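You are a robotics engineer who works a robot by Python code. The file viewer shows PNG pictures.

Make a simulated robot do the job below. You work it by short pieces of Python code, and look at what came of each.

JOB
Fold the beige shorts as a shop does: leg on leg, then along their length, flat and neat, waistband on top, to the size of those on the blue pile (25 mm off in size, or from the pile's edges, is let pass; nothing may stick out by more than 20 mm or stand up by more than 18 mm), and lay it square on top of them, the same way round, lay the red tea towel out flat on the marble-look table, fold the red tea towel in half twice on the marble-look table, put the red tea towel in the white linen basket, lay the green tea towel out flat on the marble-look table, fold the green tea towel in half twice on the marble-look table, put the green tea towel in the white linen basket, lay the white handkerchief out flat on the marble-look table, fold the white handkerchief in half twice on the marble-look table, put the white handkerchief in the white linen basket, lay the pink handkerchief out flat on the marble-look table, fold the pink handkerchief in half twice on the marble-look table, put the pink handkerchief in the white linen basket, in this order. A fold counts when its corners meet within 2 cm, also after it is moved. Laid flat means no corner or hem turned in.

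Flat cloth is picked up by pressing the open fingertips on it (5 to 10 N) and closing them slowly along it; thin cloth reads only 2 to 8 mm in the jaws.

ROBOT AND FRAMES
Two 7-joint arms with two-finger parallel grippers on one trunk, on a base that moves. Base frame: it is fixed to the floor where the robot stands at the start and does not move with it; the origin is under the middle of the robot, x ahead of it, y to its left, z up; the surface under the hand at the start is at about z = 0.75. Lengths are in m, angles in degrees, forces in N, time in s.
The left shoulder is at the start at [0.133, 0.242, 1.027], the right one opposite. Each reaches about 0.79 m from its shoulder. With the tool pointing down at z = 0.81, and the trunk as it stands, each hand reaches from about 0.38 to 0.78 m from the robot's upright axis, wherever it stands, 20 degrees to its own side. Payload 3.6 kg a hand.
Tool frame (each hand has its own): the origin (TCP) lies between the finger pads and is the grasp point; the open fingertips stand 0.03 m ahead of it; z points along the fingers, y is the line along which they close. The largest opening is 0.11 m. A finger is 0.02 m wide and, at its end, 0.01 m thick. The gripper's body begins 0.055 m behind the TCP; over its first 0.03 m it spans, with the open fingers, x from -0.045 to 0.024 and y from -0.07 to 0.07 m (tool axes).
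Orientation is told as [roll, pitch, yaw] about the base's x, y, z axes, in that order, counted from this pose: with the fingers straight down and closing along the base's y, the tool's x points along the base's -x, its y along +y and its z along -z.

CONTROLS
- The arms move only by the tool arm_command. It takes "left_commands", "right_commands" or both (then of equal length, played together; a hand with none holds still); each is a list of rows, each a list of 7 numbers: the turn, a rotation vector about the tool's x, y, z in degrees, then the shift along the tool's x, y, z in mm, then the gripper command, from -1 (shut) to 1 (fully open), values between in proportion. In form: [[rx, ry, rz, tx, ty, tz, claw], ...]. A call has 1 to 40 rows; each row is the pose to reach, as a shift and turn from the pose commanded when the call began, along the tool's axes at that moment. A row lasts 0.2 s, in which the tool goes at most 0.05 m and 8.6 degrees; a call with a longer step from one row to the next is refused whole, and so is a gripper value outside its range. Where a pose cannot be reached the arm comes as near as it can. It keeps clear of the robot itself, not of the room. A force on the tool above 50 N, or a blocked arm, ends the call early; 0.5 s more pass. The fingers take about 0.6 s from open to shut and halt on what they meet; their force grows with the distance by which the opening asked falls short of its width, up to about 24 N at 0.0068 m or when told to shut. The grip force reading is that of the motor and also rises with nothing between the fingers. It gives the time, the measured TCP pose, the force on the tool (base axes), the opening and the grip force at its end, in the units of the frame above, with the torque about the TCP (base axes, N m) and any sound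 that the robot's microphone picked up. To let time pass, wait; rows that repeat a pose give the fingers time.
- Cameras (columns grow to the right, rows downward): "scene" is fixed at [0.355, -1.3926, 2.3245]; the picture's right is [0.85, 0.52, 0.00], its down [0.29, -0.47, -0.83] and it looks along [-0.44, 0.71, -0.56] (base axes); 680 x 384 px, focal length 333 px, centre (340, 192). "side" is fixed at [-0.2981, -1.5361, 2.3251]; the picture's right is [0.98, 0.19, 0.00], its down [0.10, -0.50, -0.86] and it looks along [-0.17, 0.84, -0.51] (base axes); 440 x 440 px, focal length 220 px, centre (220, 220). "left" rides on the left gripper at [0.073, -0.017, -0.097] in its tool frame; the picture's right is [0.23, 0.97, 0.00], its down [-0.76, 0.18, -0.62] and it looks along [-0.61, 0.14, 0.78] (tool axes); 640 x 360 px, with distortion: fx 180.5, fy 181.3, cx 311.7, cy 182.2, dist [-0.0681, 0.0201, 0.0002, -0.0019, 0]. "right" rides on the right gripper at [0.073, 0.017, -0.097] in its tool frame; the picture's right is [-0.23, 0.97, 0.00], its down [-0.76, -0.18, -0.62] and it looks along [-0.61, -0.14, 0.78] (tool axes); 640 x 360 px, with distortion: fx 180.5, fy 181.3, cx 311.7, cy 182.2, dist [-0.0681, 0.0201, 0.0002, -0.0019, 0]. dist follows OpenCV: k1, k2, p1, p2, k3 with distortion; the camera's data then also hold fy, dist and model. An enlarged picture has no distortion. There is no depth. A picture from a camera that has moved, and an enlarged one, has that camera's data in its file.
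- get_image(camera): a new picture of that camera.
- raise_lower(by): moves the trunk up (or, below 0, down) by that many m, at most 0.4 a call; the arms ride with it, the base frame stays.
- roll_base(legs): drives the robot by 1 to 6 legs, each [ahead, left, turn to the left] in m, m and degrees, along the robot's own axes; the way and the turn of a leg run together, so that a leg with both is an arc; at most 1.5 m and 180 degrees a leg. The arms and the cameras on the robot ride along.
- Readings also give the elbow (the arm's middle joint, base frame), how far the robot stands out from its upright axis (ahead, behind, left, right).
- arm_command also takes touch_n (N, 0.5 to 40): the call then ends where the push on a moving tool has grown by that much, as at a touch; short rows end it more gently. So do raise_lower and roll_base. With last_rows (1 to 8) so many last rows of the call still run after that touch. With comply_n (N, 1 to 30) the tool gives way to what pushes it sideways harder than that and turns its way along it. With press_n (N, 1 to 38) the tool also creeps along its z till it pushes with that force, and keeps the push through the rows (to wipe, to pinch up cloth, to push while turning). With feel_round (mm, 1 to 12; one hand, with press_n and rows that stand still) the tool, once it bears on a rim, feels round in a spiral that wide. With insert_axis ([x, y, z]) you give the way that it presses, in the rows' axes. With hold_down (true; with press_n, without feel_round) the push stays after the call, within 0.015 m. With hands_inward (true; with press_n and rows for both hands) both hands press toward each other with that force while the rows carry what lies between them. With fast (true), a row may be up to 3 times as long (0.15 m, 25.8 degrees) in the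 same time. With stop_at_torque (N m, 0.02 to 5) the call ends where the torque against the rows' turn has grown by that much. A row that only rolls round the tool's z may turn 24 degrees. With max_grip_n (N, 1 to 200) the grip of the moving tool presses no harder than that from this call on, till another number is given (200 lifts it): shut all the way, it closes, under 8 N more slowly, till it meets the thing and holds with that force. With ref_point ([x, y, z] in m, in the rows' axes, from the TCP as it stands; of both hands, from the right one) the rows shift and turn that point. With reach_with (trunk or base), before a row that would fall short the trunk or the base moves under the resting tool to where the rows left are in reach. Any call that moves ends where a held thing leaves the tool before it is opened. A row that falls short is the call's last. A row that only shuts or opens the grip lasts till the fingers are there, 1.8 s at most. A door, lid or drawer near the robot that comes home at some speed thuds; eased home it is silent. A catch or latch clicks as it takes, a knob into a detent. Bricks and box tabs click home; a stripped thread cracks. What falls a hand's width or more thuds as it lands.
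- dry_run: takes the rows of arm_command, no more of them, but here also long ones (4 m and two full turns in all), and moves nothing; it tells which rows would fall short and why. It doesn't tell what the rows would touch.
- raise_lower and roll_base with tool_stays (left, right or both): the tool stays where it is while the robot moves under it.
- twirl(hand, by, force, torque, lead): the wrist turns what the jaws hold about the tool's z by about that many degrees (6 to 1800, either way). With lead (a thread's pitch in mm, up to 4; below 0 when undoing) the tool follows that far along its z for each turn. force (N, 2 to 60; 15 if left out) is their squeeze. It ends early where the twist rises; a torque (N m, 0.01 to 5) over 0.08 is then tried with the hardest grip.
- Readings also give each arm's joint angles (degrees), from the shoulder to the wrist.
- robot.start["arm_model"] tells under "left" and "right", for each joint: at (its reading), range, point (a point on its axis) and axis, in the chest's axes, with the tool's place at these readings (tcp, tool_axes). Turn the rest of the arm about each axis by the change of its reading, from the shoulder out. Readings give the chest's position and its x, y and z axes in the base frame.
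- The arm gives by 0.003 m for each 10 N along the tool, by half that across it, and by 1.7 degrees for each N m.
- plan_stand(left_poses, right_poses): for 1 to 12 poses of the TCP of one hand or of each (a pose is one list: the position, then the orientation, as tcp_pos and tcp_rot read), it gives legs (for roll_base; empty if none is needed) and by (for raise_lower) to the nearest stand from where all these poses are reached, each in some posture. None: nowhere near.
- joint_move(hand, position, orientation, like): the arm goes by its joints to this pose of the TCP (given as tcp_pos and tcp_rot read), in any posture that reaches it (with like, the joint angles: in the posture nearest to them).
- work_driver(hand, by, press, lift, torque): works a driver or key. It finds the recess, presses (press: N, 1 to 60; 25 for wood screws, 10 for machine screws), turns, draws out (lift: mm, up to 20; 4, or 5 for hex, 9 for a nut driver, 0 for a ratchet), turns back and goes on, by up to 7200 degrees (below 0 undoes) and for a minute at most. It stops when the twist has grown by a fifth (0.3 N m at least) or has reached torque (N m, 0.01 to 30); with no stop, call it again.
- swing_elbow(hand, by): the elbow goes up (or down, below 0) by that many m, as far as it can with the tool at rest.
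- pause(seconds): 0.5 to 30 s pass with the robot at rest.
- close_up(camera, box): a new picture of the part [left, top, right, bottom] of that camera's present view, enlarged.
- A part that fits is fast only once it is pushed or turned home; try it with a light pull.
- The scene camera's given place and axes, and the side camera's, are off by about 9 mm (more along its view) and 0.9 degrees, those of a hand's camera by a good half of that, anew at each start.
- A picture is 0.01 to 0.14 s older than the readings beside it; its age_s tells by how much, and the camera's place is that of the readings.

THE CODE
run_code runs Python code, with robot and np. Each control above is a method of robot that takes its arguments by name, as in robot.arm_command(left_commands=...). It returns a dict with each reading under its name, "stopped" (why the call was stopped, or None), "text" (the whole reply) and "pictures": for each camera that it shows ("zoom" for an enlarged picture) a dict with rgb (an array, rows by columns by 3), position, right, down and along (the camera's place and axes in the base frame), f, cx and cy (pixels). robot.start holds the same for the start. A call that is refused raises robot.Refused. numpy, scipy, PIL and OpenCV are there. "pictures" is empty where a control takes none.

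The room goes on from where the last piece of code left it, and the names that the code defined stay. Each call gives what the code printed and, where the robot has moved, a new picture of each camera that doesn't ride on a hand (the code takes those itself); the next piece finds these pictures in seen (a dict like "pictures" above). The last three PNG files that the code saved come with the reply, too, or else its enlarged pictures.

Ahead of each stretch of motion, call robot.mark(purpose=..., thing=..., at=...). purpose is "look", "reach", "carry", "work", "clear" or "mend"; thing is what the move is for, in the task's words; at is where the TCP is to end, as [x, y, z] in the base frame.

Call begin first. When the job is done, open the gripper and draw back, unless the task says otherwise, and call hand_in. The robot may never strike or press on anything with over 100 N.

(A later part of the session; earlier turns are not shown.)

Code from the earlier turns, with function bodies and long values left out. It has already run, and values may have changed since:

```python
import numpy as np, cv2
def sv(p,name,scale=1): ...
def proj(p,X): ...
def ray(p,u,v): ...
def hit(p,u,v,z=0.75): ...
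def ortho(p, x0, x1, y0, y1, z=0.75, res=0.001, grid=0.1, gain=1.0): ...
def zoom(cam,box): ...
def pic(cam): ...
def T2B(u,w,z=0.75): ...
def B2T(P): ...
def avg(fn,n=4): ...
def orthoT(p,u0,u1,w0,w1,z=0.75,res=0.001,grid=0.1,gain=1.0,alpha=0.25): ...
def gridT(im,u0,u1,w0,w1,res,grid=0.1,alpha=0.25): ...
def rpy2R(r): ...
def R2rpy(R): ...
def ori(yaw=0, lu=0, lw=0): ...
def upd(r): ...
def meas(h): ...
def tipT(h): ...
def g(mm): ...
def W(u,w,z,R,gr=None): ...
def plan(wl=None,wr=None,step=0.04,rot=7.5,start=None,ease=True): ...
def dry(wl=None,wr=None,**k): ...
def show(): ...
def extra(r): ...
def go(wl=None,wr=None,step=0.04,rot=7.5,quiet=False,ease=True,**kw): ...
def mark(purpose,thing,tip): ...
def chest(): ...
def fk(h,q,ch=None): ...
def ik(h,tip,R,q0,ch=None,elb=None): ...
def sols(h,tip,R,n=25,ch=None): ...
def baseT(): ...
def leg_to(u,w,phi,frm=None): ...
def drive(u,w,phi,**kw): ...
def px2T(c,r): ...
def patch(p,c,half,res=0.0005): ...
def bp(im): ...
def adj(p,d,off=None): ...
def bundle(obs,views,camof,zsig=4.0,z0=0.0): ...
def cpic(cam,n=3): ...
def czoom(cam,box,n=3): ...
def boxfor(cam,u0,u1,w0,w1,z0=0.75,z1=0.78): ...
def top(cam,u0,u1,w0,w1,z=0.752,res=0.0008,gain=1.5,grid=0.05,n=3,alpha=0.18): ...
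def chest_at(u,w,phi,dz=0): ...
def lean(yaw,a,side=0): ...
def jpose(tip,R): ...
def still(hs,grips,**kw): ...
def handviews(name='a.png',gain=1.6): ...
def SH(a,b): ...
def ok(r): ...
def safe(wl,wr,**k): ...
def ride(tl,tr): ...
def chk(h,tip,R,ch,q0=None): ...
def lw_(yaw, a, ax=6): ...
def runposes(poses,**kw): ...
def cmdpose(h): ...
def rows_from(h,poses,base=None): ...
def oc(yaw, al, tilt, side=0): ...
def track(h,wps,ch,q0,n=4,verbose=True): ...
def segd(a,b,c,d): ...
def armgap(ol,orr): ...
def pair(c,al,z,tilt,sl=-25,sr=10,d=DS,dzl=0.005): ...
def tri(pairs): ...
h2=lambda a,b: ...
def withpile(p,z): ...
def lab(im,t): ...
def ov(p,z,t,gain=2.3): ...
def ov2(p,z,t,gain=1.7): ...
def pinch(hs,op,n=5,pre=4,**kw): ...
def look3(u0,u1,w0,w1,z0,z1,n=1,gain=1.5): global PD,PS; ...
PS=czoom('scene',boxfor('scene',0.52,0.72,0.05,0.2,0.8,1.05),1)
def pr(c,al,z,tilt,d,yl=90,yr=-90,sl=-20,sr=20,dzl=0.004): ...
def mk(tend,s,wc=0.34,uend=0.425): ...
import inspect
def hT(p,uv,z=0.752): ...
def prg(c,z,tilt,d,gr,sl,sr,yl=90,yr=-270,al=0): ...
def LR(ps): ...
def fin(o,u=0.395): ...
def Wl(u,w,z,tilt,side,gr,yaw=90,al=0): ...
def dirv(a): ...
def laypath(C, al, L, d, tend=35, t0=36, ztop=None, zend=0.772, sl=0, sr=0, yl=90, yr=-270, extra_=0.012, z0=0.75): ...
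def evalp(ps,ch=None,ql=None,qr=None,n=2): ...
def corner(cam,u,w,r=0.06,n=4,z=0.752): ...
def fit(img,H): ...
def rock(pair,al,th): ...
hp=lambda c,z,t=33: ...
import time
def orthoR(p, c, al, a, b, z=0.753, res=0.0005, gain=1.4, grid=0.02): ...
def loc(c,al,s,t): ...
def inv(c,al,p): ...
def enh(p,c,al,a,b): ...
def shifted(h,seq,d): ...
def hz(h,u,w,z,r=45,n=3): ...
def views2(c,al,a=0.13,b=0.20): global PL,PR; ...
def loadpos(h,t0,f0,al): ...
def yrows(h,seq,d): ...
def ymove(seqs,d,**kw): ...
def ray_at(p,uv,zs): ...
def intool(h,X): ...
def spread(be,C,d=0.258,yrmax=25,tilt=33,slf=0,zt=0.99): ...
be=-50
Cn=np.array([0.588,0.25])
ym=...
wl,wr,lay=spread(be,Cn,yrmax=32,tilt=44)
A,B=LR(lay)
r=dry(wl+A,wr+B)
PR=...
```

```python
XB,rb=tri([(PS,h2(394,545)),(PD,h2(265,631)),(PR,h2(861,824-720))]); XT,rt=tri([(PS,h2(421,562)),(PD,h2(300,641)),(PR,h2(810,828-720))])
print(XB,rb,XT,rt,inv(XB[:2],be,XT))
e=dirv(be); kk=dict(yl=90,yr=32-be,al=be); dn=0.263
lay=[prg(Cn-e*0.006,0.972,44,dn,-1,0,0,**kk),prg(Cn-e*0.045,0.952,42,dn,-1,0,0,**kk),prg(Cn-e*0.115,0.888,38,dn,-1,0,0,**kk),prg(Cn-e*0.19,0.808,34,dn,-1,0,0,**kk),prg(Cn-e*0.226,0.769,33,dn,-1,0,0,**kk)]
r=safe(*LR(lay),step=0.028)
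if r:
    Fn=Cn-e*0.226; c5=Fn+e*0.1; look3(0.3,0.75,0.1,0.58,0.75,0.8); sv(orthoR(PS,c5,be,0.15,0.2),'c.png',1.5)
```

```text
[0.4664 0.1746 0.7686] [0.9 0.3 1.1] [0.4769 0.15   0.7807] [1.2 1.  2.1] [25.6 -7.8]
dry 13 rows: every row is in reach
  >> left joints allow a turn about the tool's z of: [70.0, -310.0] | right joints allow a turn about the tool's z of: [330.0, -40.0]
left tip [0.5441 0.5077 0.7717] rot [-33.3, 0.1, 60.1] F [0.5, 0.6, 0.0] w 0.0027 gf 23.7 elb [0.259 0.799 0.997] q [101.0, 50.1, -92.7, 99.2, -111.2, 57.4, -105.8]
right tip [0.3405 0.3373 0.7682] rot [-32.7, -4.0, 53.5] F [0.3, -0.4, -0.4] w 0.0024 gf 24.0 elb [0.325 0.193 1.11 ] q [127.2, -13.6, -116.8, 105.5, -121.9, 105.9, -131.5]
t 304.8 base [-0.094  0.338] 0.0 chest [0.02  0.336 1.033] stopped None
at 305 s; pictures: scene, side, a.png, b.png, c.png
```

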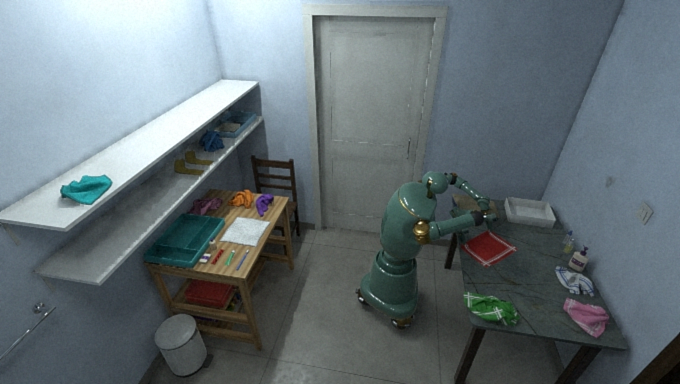

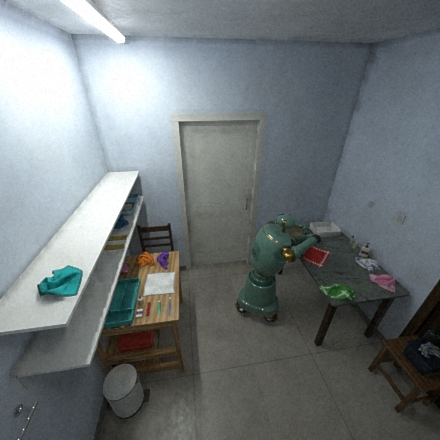

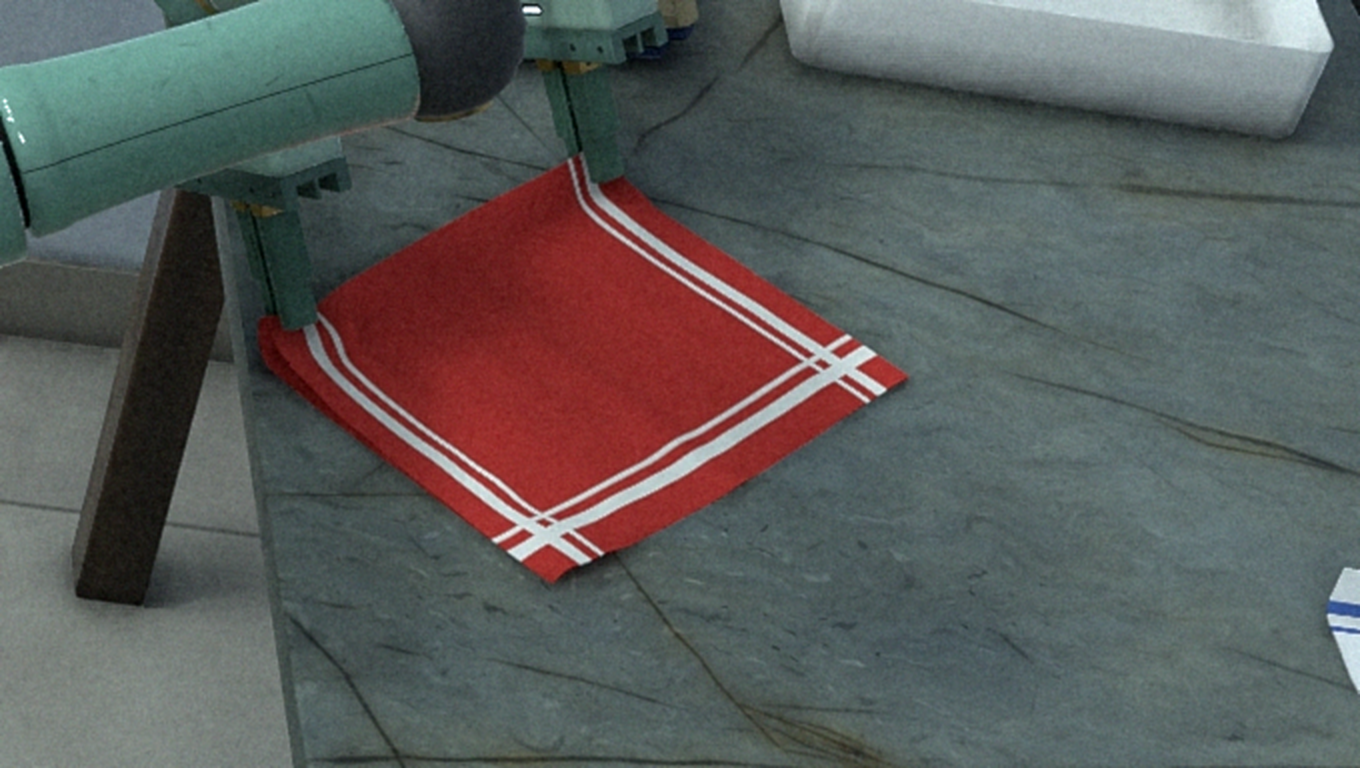

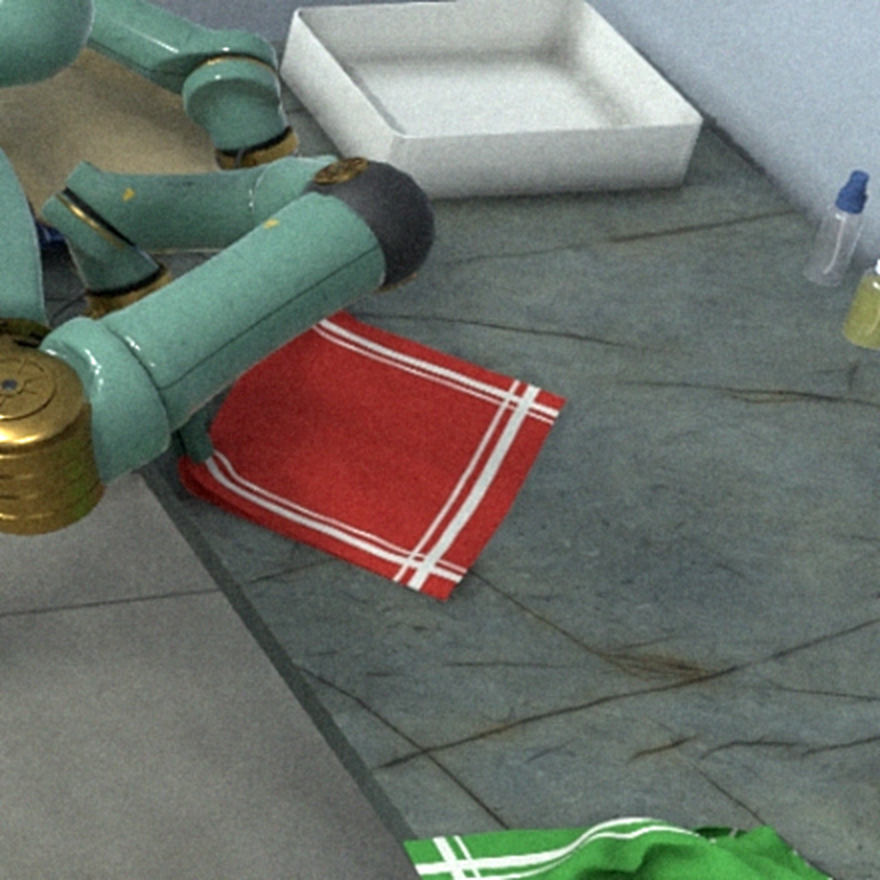

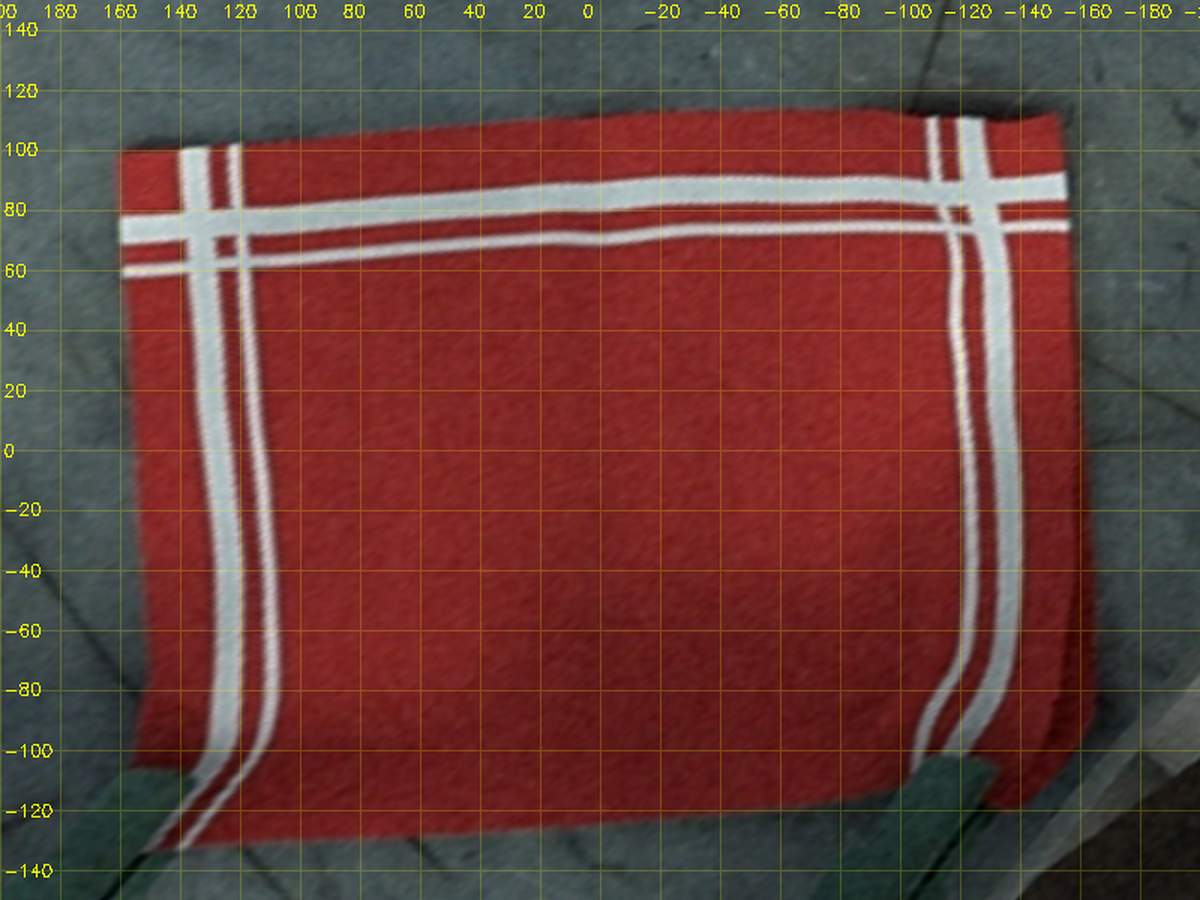

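```python
src=inspect.getsource(plan).replace('def plan(wl=None,wr=None,step=0.04,rot=7.5,start=None,ease=True):','def plan(wl=None,wr=None,step=0.04,rot=7.5,start=None,ease=True):\n    L_=3 if np.max(rot)>8.2 else 1; rots=np.broadcast_to(rot,(len(wl or wr),))').replace('magnitude())/rot,','magnitude())/rots[i],').replace('>0.048','>0.048*L_').replace('>8.2: ok','>8.2*L_: ok')
exec(src)
a5=be+2.5; c5=Fn+dirv(be)*0.094
k5=dict(al=a5+90,yl=90,yr=-270)
rel=[prg(Fn-e*0.002,0.771,32,dn,g(17),0,0,**kk),prg(Fn-e*0.02,0.774,22,dn,g(19),0,0,**kk),prg(Fn-e*0.018,0.815,12,dn,g(30),0,0,**kk)]
A,B=LR(rel)
hl,hr=prg(c5,0.835,0,0.20,g(38),0,0,**k5)
A+=[Wl(0.52,0.51,0.86,0,0,g(36),yaw=65),Wl(0.48,0.48,0.87,0,0,g(38),yaw=95),Wl(0.45,0.45,0.855,0,0,g(38),yaw=120),hl]
B+=[Wl(0.38,0.28,0.86,0,0,g(36),yaw=-30),Wl(0.46,0.23,0.87,0,0,g(38),yaw=-100),Wl(0.53,0.23,0.855,0,0,g(38),yaw=-170),hr]
print(evalp(list(zip(A,B))))
kw=dict(step=[0.02,0.02,0.035,0.05,0.05,0.05,0.04],rot=[7,7,7,14,14,14,13])
r=dry(A,B,**kw)
if ok(r):
    mark('reach','red tea towel: middles for the second fold',(*c5,0.754))
    go(A,B,fast=True,**kw); views2(c5,a5,a=0.14)
```

```text
l e0.000/0 marg [46, 50, 43, 43, 46, 57, 56] minelbz 1.00 r e0.000/0 marg [49, 13, 35, 34, 15, 28, 27] minelbz 1.00 gap 0.200
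dry 24 rows: right hand would fall short: row 18, 19, 20, 21, 22, 23, 24 (row 18: joint 3, 7 at its end (1 is at the shoulder); short by 0.007 m and 155.0 degrees; another posture of the arm reaches the last pose; with reach_with the robot looks for a place from which the rows are in reach)
at 305 s; pictures: scene, side
```

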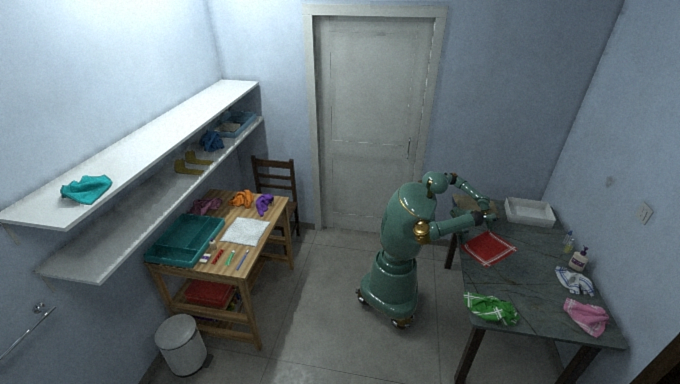

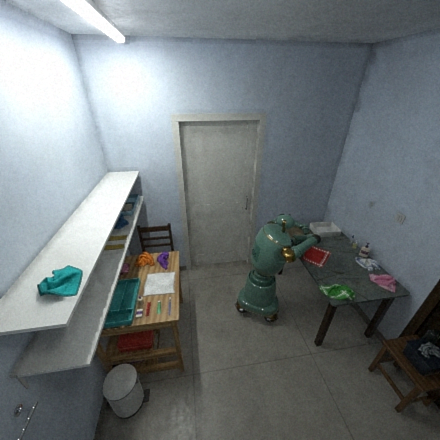

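```python
_rows_from=rows_from if 'unwrap_' not in rows_from.__name__ else _rows_from
def unwrap_rows(h,poses):
    rows=_rows_from(h,poses); prev=np.zeros(3)
    for r_ in rows:
        v=np.array(r_[:3]); n=np.linalg.norm(v)
        if n>1e-6:
            alt=v/n*(n-360)
            if np.linalg.norm(alt-prev)<np.linalg.norm(v-prev): v=alt
        r_[:3]=[float(x) for x in v]; prev=v
    return rows
rows_from=unwrap_rows
r=dry(A,B,**kw)
if ok(r):
    mark('reach','red tea towel: middles for the second fold',(*c5,0.754))
    go(A,B,fast=True,**kw); views2(c5,a5,a=0.14)
```

```text
dry 24 rows: every row is in reach
  >> left joints allow a turn about the tool's z of: [170.0, -200.0] | right joints allow a turn about the tool's z of: [130.0, -230.0]
left tip [0.4356 0.4247 0.8394] rot [-0.2, -0.2, 152.3] F [-0.4, 0.2, -0.2] w 0.0365 gf 0.0 elb [0.328 0.693 1.064] q [116.0, 26.8, -93.7, 101.1, -117.9, 107.6, -8.0]
right tip [0.5709 0.278  0.8363] rot [-0.1, 0.1, 152.4] F [0.2, 0.3, -0.8] w 0.0386 gf 0.1 elb [0.352 0.089 1.03 ] q [108.1, 6.3, -82.4, 53.2, -134.5, 117.8, 54.6]
t 310.2 base [-0.094  0.338] 0.0 chest [0.02  0.336 1.034] stopped None
at 310 s; pictures: scene, side, a.png, c.png
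```

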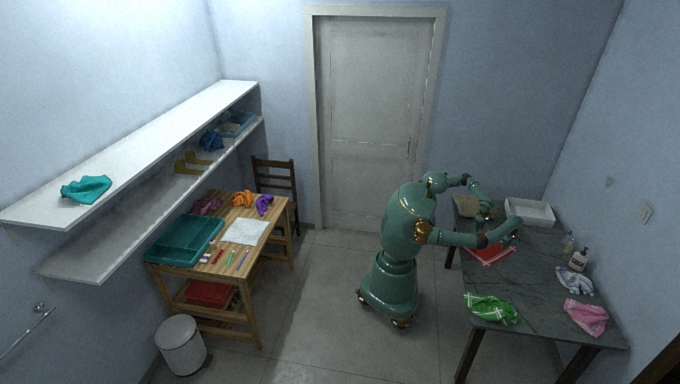

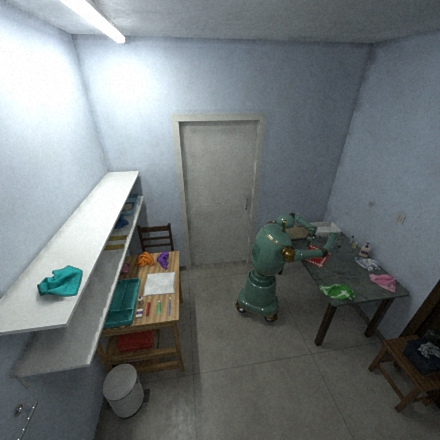

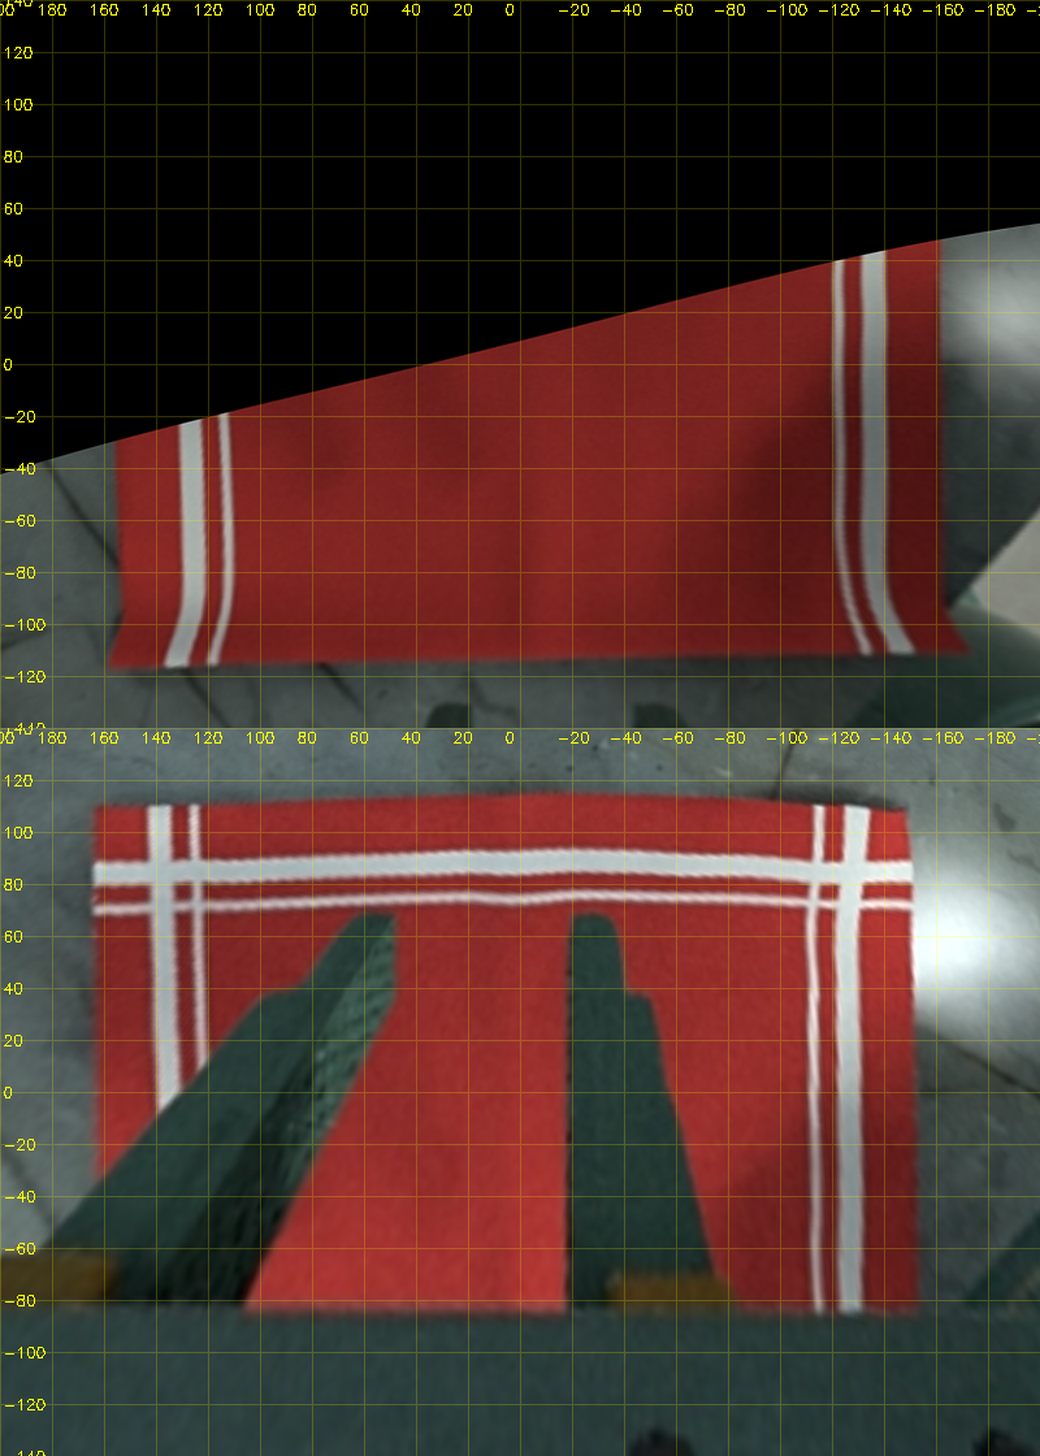

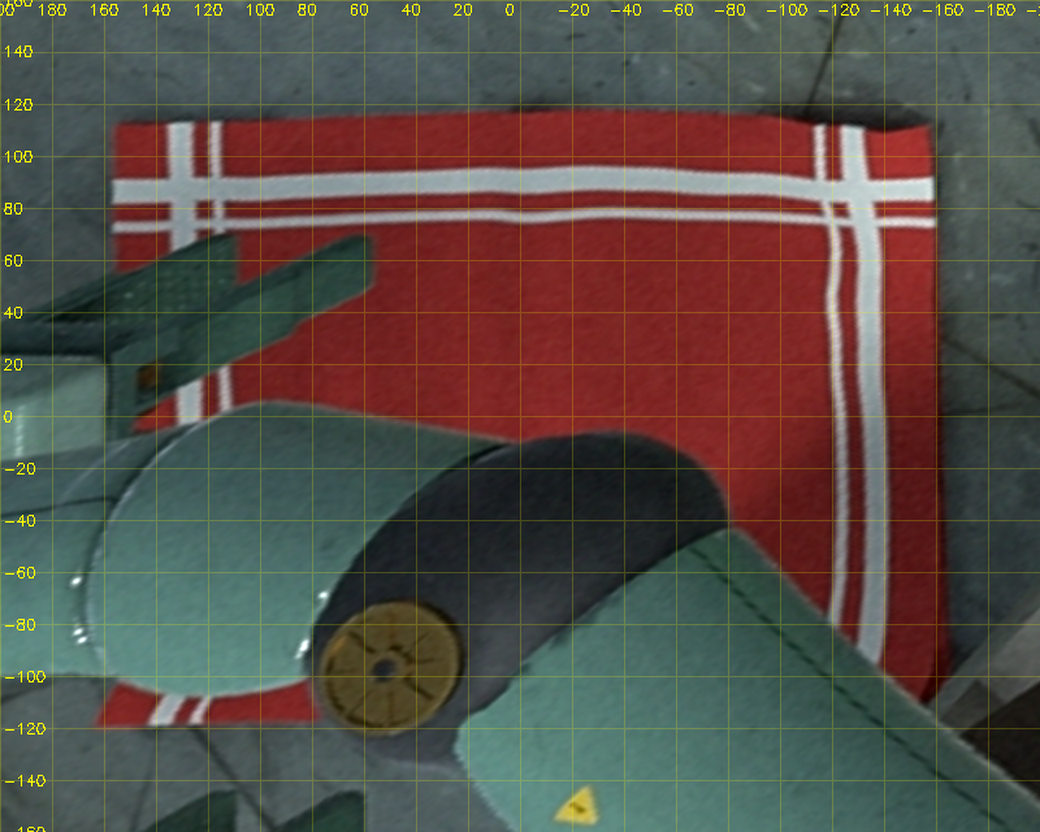

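```python
pc=loc(c5,a5,85,-150)
ps=czoom('scene',boxfor('scene',pc[0]-0.03,pc[0]+0.03,pc[1]-0.03,pc[1]+0.03,0.75,0.76),10)
pd=czoom('side',boxfor('side',pc[0]-0.03,pc[0]+0.03,pc[1]-0.03,pc[1]+0.03,0.75,0.76),10)
sv(np.clip(np.hstack([fit(ps['rgb'],560),fit(pd['rgb'],560)])*2.2,0,255),'a.png',1)
a=hz('right',*loc(c5,a5,95,-140),0.754,r=35,n=6); b=hz('right',*loc(c5,a5,95,150),0.754,r=25,n=6); c=hz('right',*loc(c5,a5,100,5),0.754,r=30,n=6)
sv(np.clip(np.vstack([a['rgb'][:350,:630],b['rgb'][:350,:630],c['rgb'][:350,:630]])*1.7,0,255),'b.png',1.3)
```

```text
at 310 s; pictures: a.png, b.png
```

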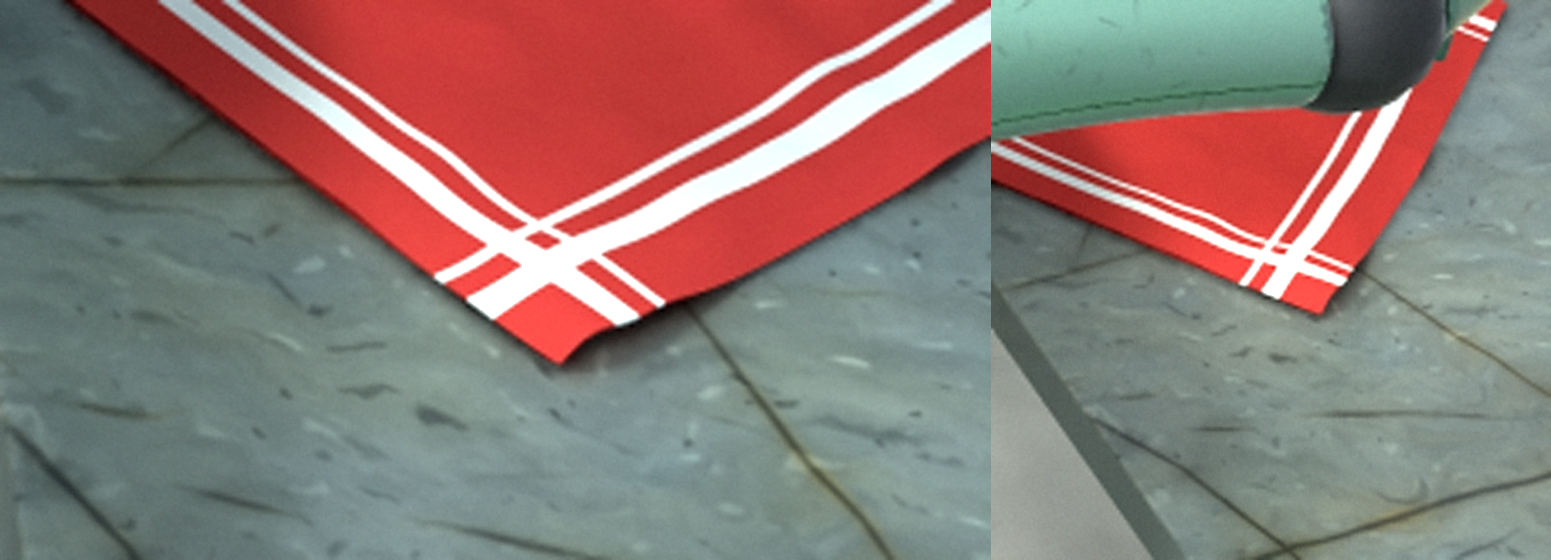

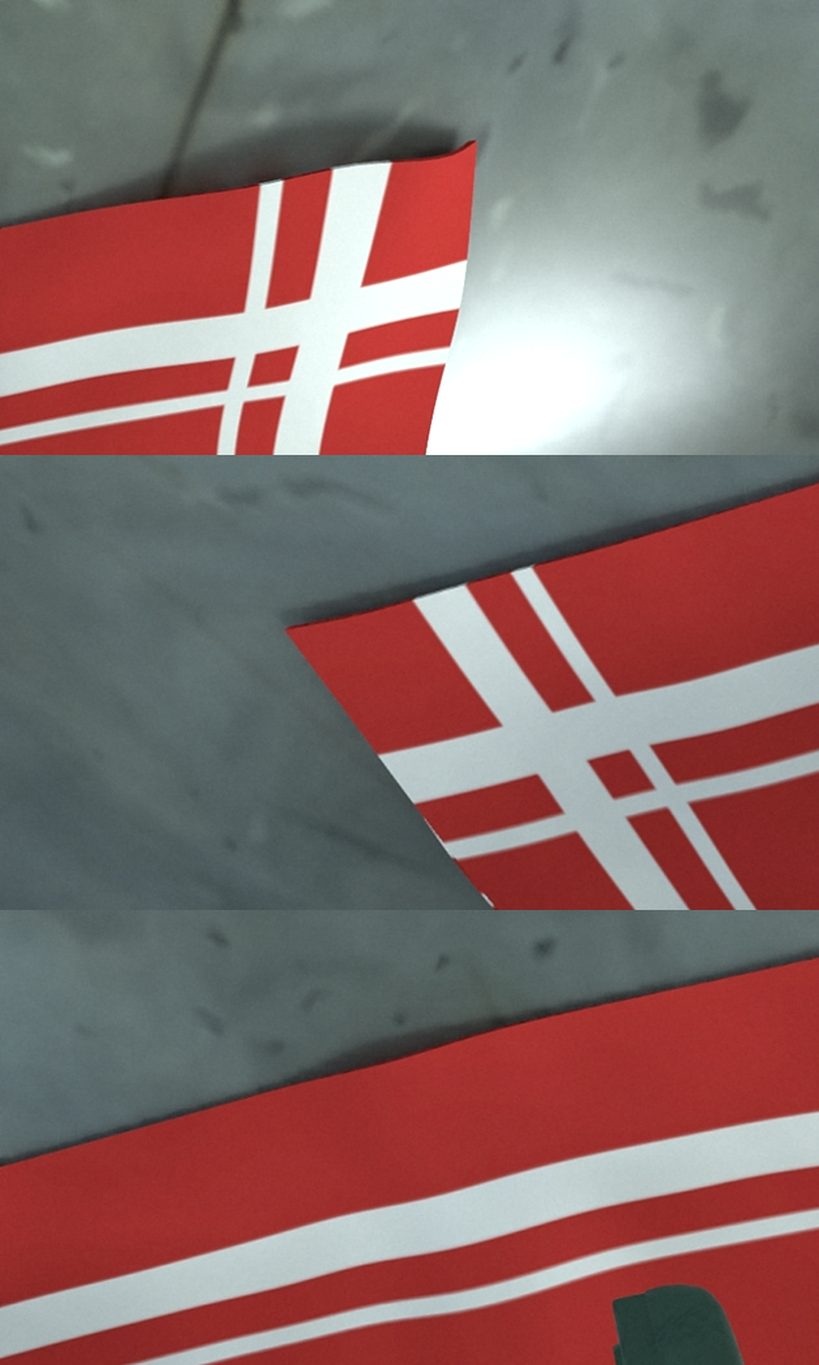

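```python
a6=a5+90
PLn=loc(c5,a5,-86,-0.5); PRn=loc(c5,a5,87,6.5)
r=safe([Wl(*PLn,0.79,0,0,g(38),yaw=90,al=a6),Wl(*PLn,0.762,0,0,g(38),yaw=90,al=a6)],[Wl(*PRn,0.786,0,0,g(38),yaw=-270,al=a6),Wl(*PRn,0.757,0,0,g(38),yaw=-270,al=a6)],step=0.025)
views2(c5,a5,a=0.13)
```

```text
dry 5 rows: every row is in reach
  >> left joints allow a turn about the tool's z of: [170.0, -200.0] | right joints allow a turn about the tool's z of: [120.0, -240.0]
left tip [0.4447 0.414  0.7613] rot [0.0, -0.2, 152.3] F [-0.2, 0.1, -0.2] w 0.0365 gf 0.2 elb [0.334 0.679 1.019] q [107.3, 24.1, -96.9, 97.4, -122.7, 99.9, -5.0]
right tip [0.5673 0.2914 0.7563] rot [-0.1, 0.0, 152.6] F [0.0, 0.2, -0.5] w 0.0386 gf 0.0 elb [0.348 0.1   0.984] q [99.6, 4.3, -82.5, 51.8, -136.3, 109.1, 59.2]
t 311.5 base [-0.094  0.338] 0.0 chest [0.02  0.336 1.034] stopped None
at 312 s; pictures: scene, side, a.png, c.png
```

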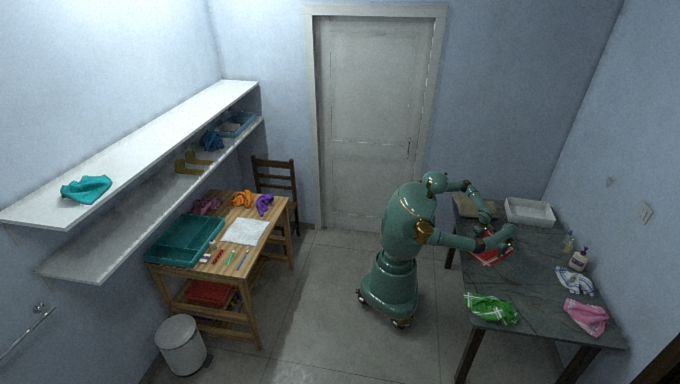

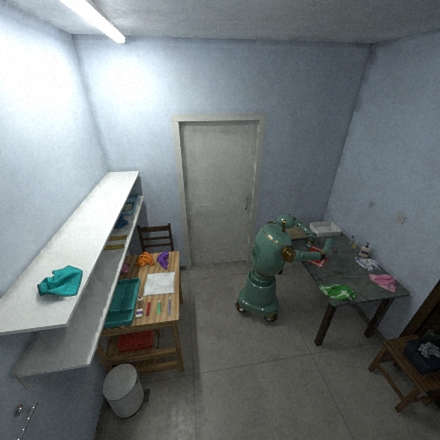

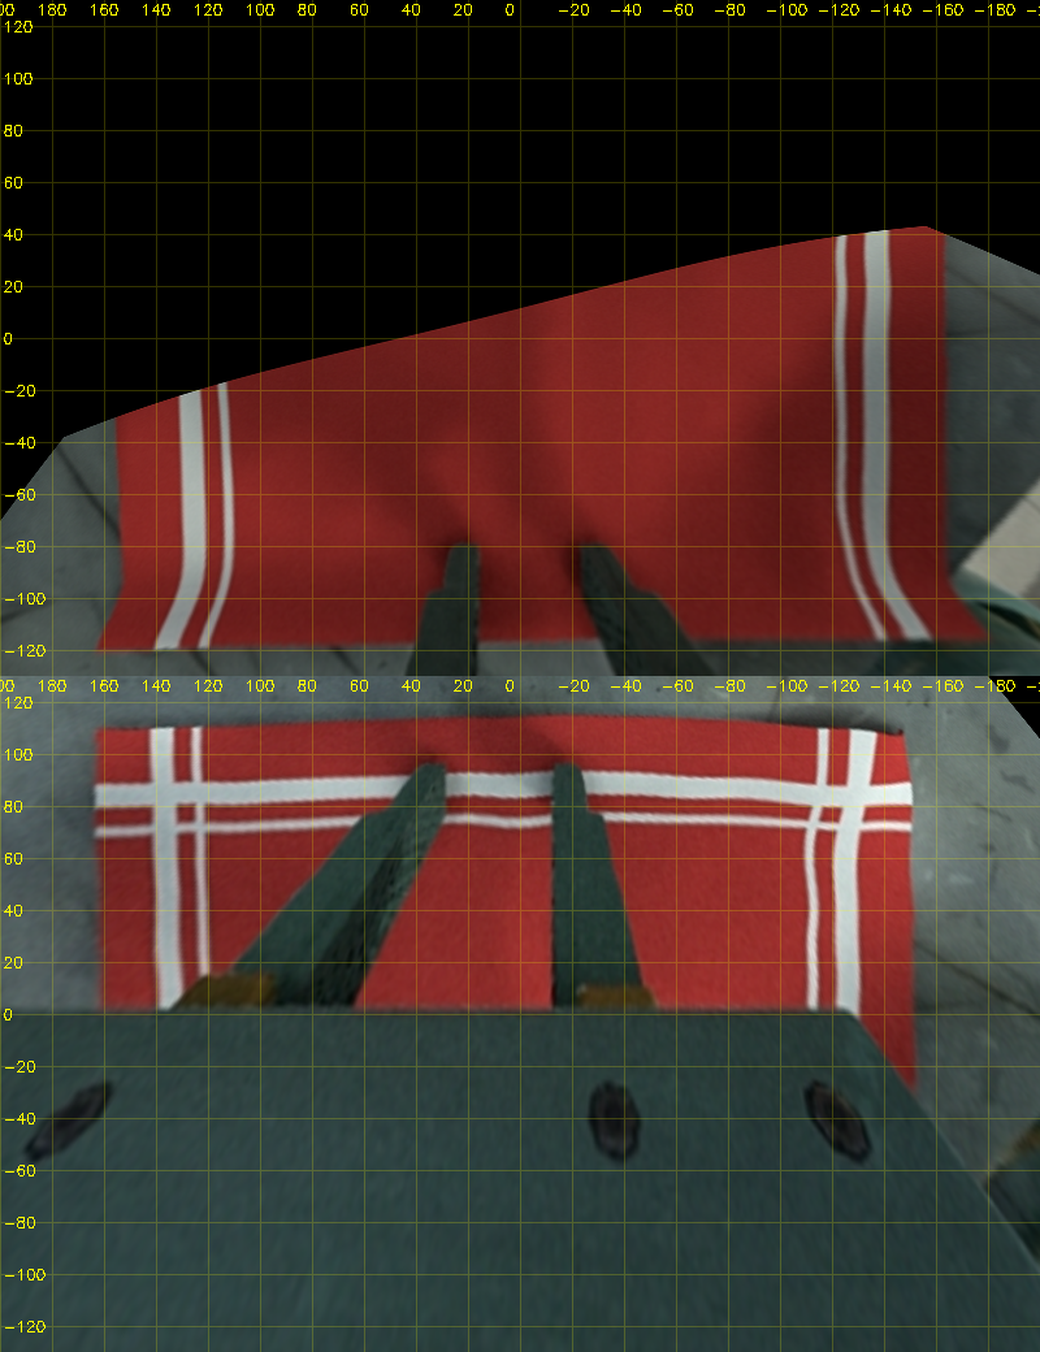

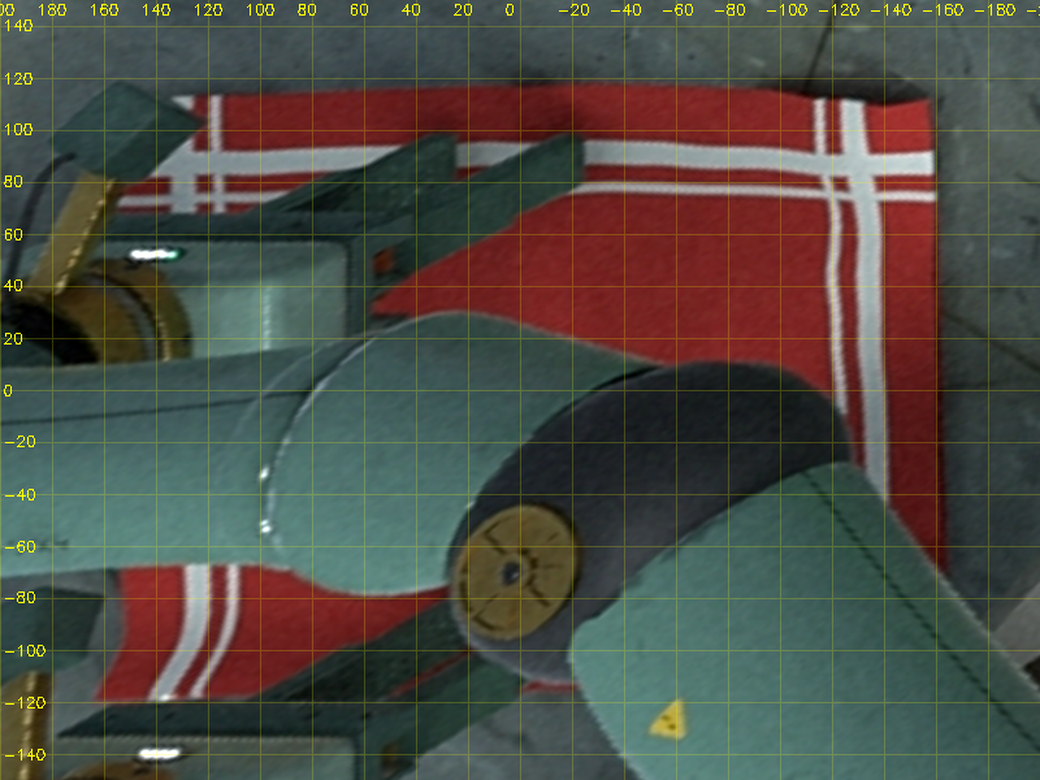

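```python
PLn=loc(c5,a5,-86,1.2)
r=go([Wl(*PLn,0.757,0,0,g(38),yaw=90,al=a6)],[Wl(*PRn,0.7525,0,0,g(38),yaw=-270,al=a6)],step=0.01,quiet=True)
seq=[(0,38),(0,38),(0,38),(3,32),(6,26),(9,20),(12,14),(16,-1),(16,-1),(16,-1)]
r=ymove({'left':seq,'right':seq},dirv(a6),press_n=7); show()
views2(c5,a5); handviews('b.png')
```

```text
>> left joints allow a turn about the tool's z of: [170.0, -200.0] | right joints allow a turn about the tool's z of: [120.0, -240.0]
left tip [0.4574 0.4249 0.7565] rot [-0.1, 0.5, 152.5] F [-0.1, -2.2, 6.7] w 0.0046 gf 5.5 elb [0.332 0.685 1.016] q [106.8, 25.3, -97.1, 95.3, -122.6, 98.5, -7.3]
right tip [0.5771 0.3026 0.7509] rot [-0.1, 0.1, 152.5] F [-2.3, -0.7, 6.8] w 0.0041 gf 3.1 elb [0.346 0.128 0.984] q [99.6, -0.9, -82.7, 42.5, -135.7, 107.3, 56.2]
t 314.5 base [-0.094  0.338] 0.0 chest [0.019 0.336 1.034] stopped None
at 315 s; pictures: scene, side, a.png, c.png, b.png
```

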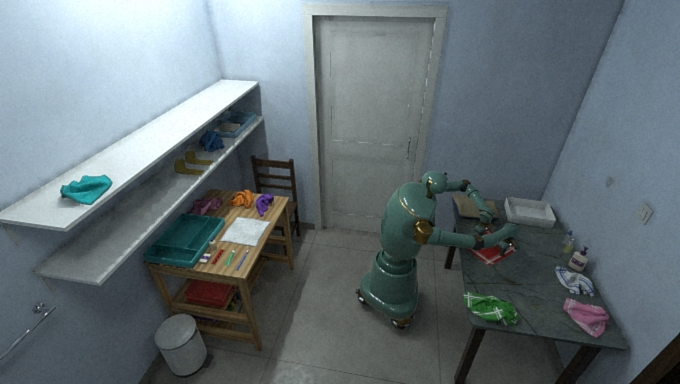

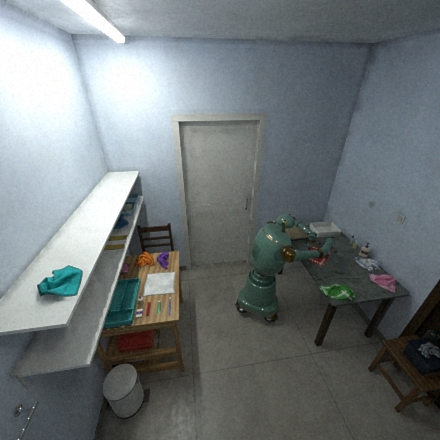

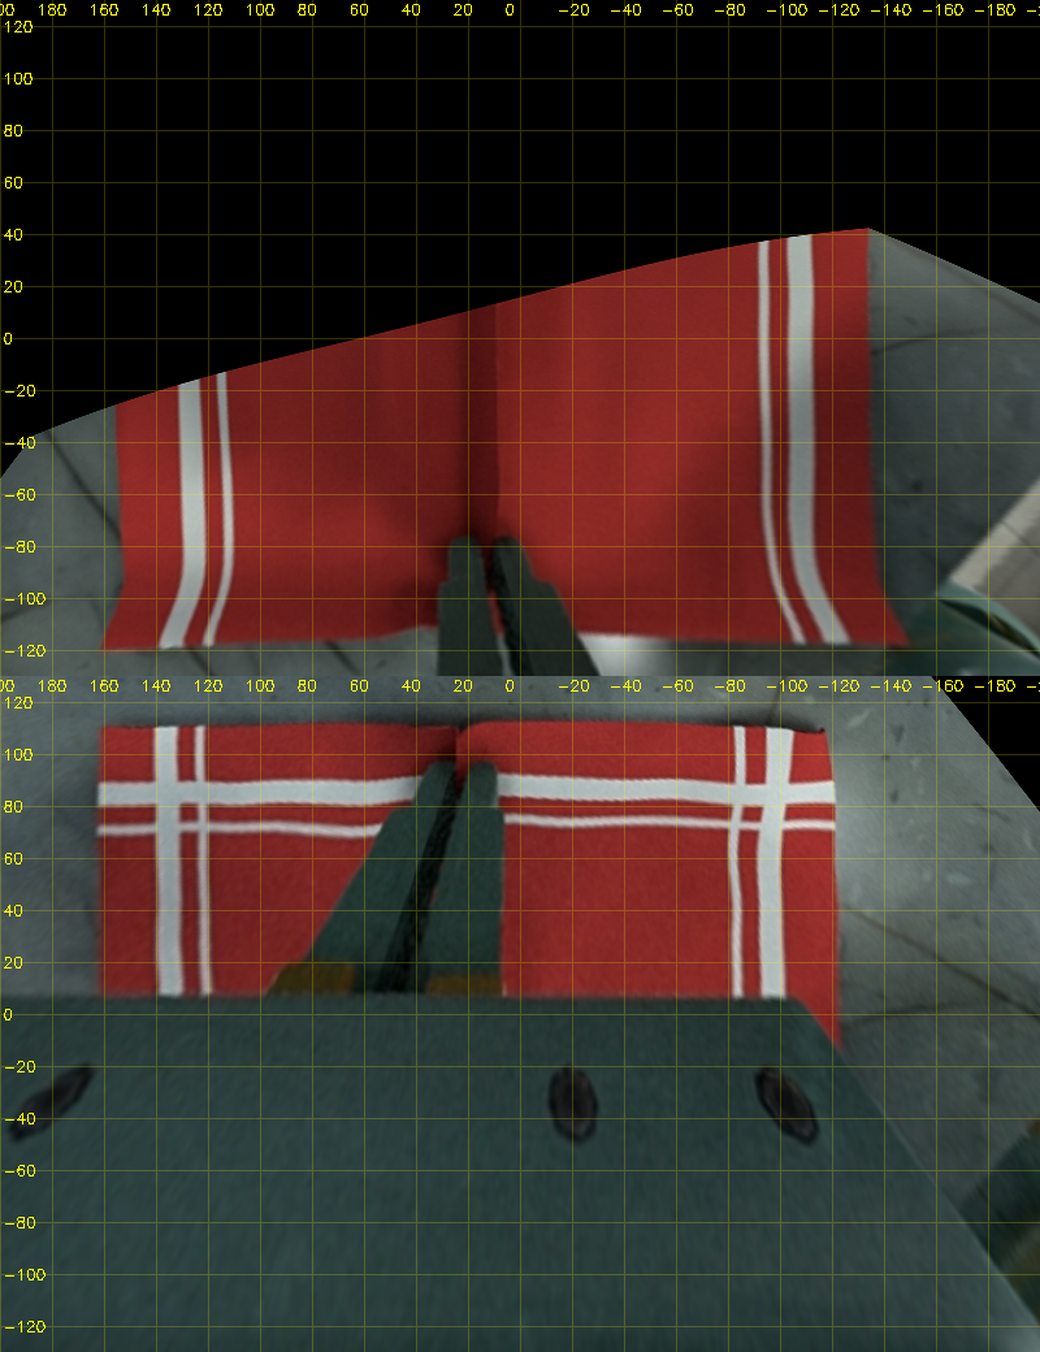

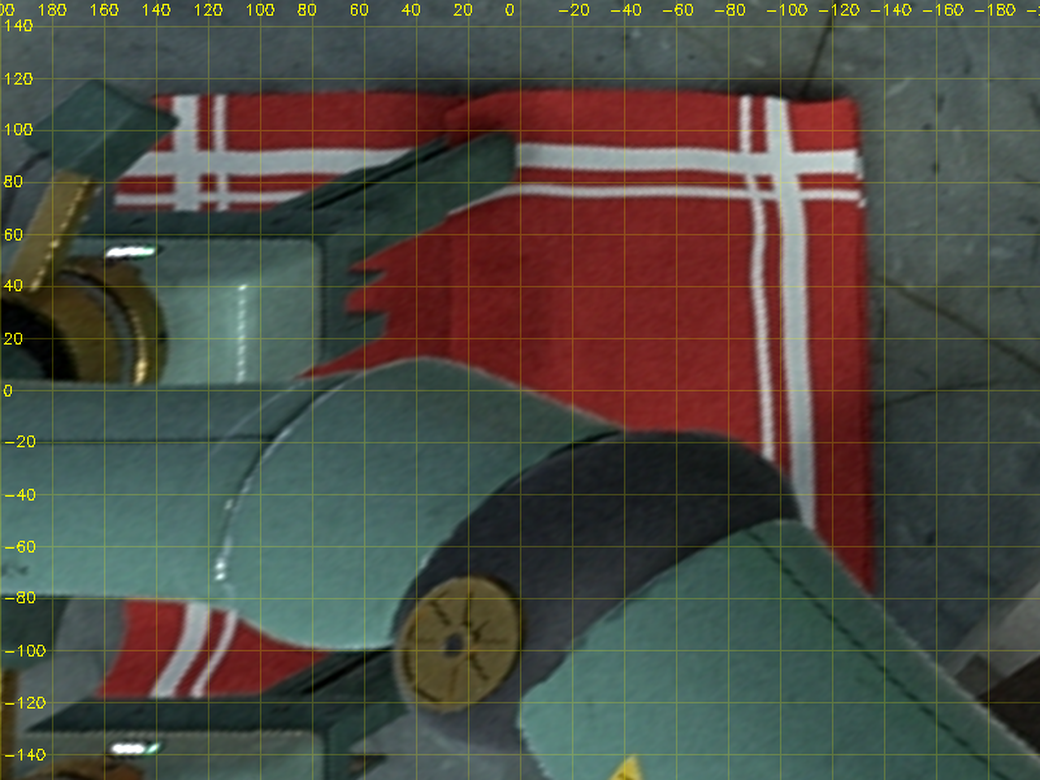

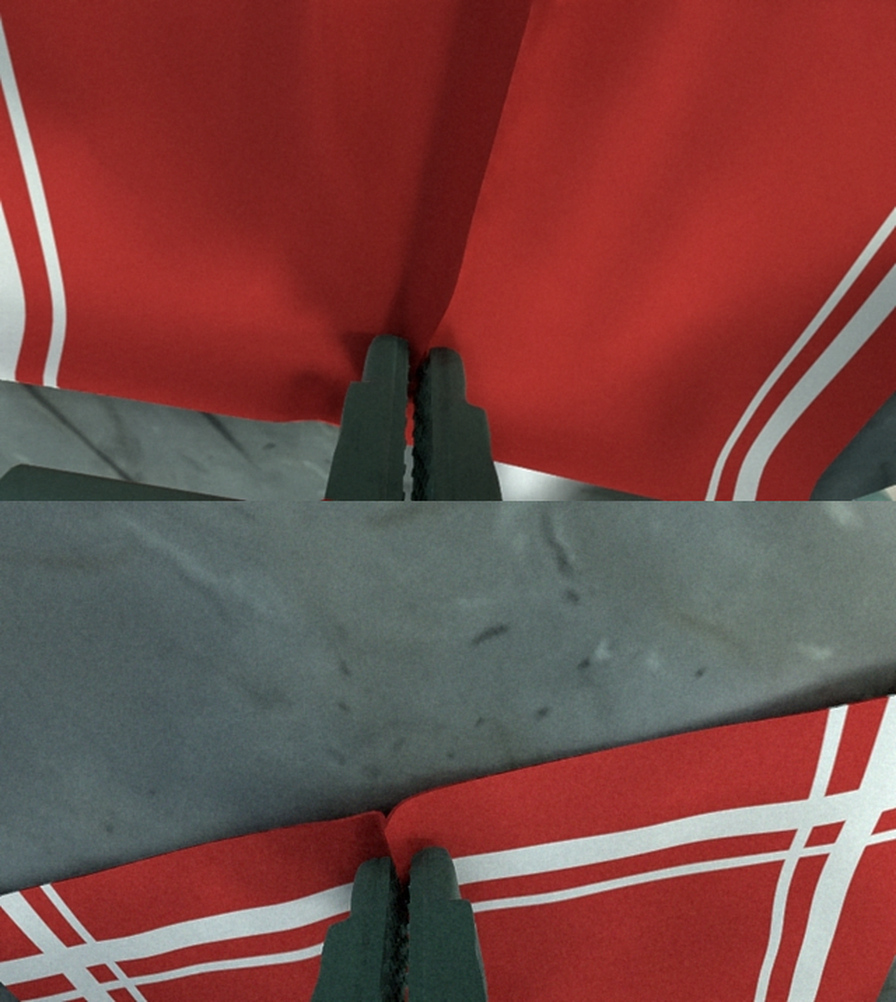

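```python
import inspect
show()
```

```text
left tip [0.4574 0.4249 0.7565] rot [-0.1, 0.5, 152.5] F [-0.1, -2.2, 6.7] w 0.0046 gf 5.5 elb [0.332 0.685 1.016] q [106.8, 25.3, -97.1, 95.3, -122.6, 98.5, -7.3]
right tip [0.5771 0.3026 0.7509] rot [-0.1, 0.1, 152.5] F [-2.3, -0.7, 6.8] w 0.0041 gf 3.1 elb [0.346 0.128 0.984] q [99.6, -0.9, -82.7, 42.5, -135.7, 107.3, 56.2]
t 314.5 base [-0.094  0.338] 0.0 chest [0.019 0.336 1.034] stopped None
at 315 s; pictures: none, as the robot has not moved
```

```python
views2(c5,a6,0.17,0.20)
sv(top('scene',0.28,1.12,-0.28,0.95,res=0.0012),'b.png')
print(c5,a5,a6)
```

```text
[0.50315204 0.35111787] -47.5 42.5
at 315 s; pictures: a.png, c.png, b.png
```

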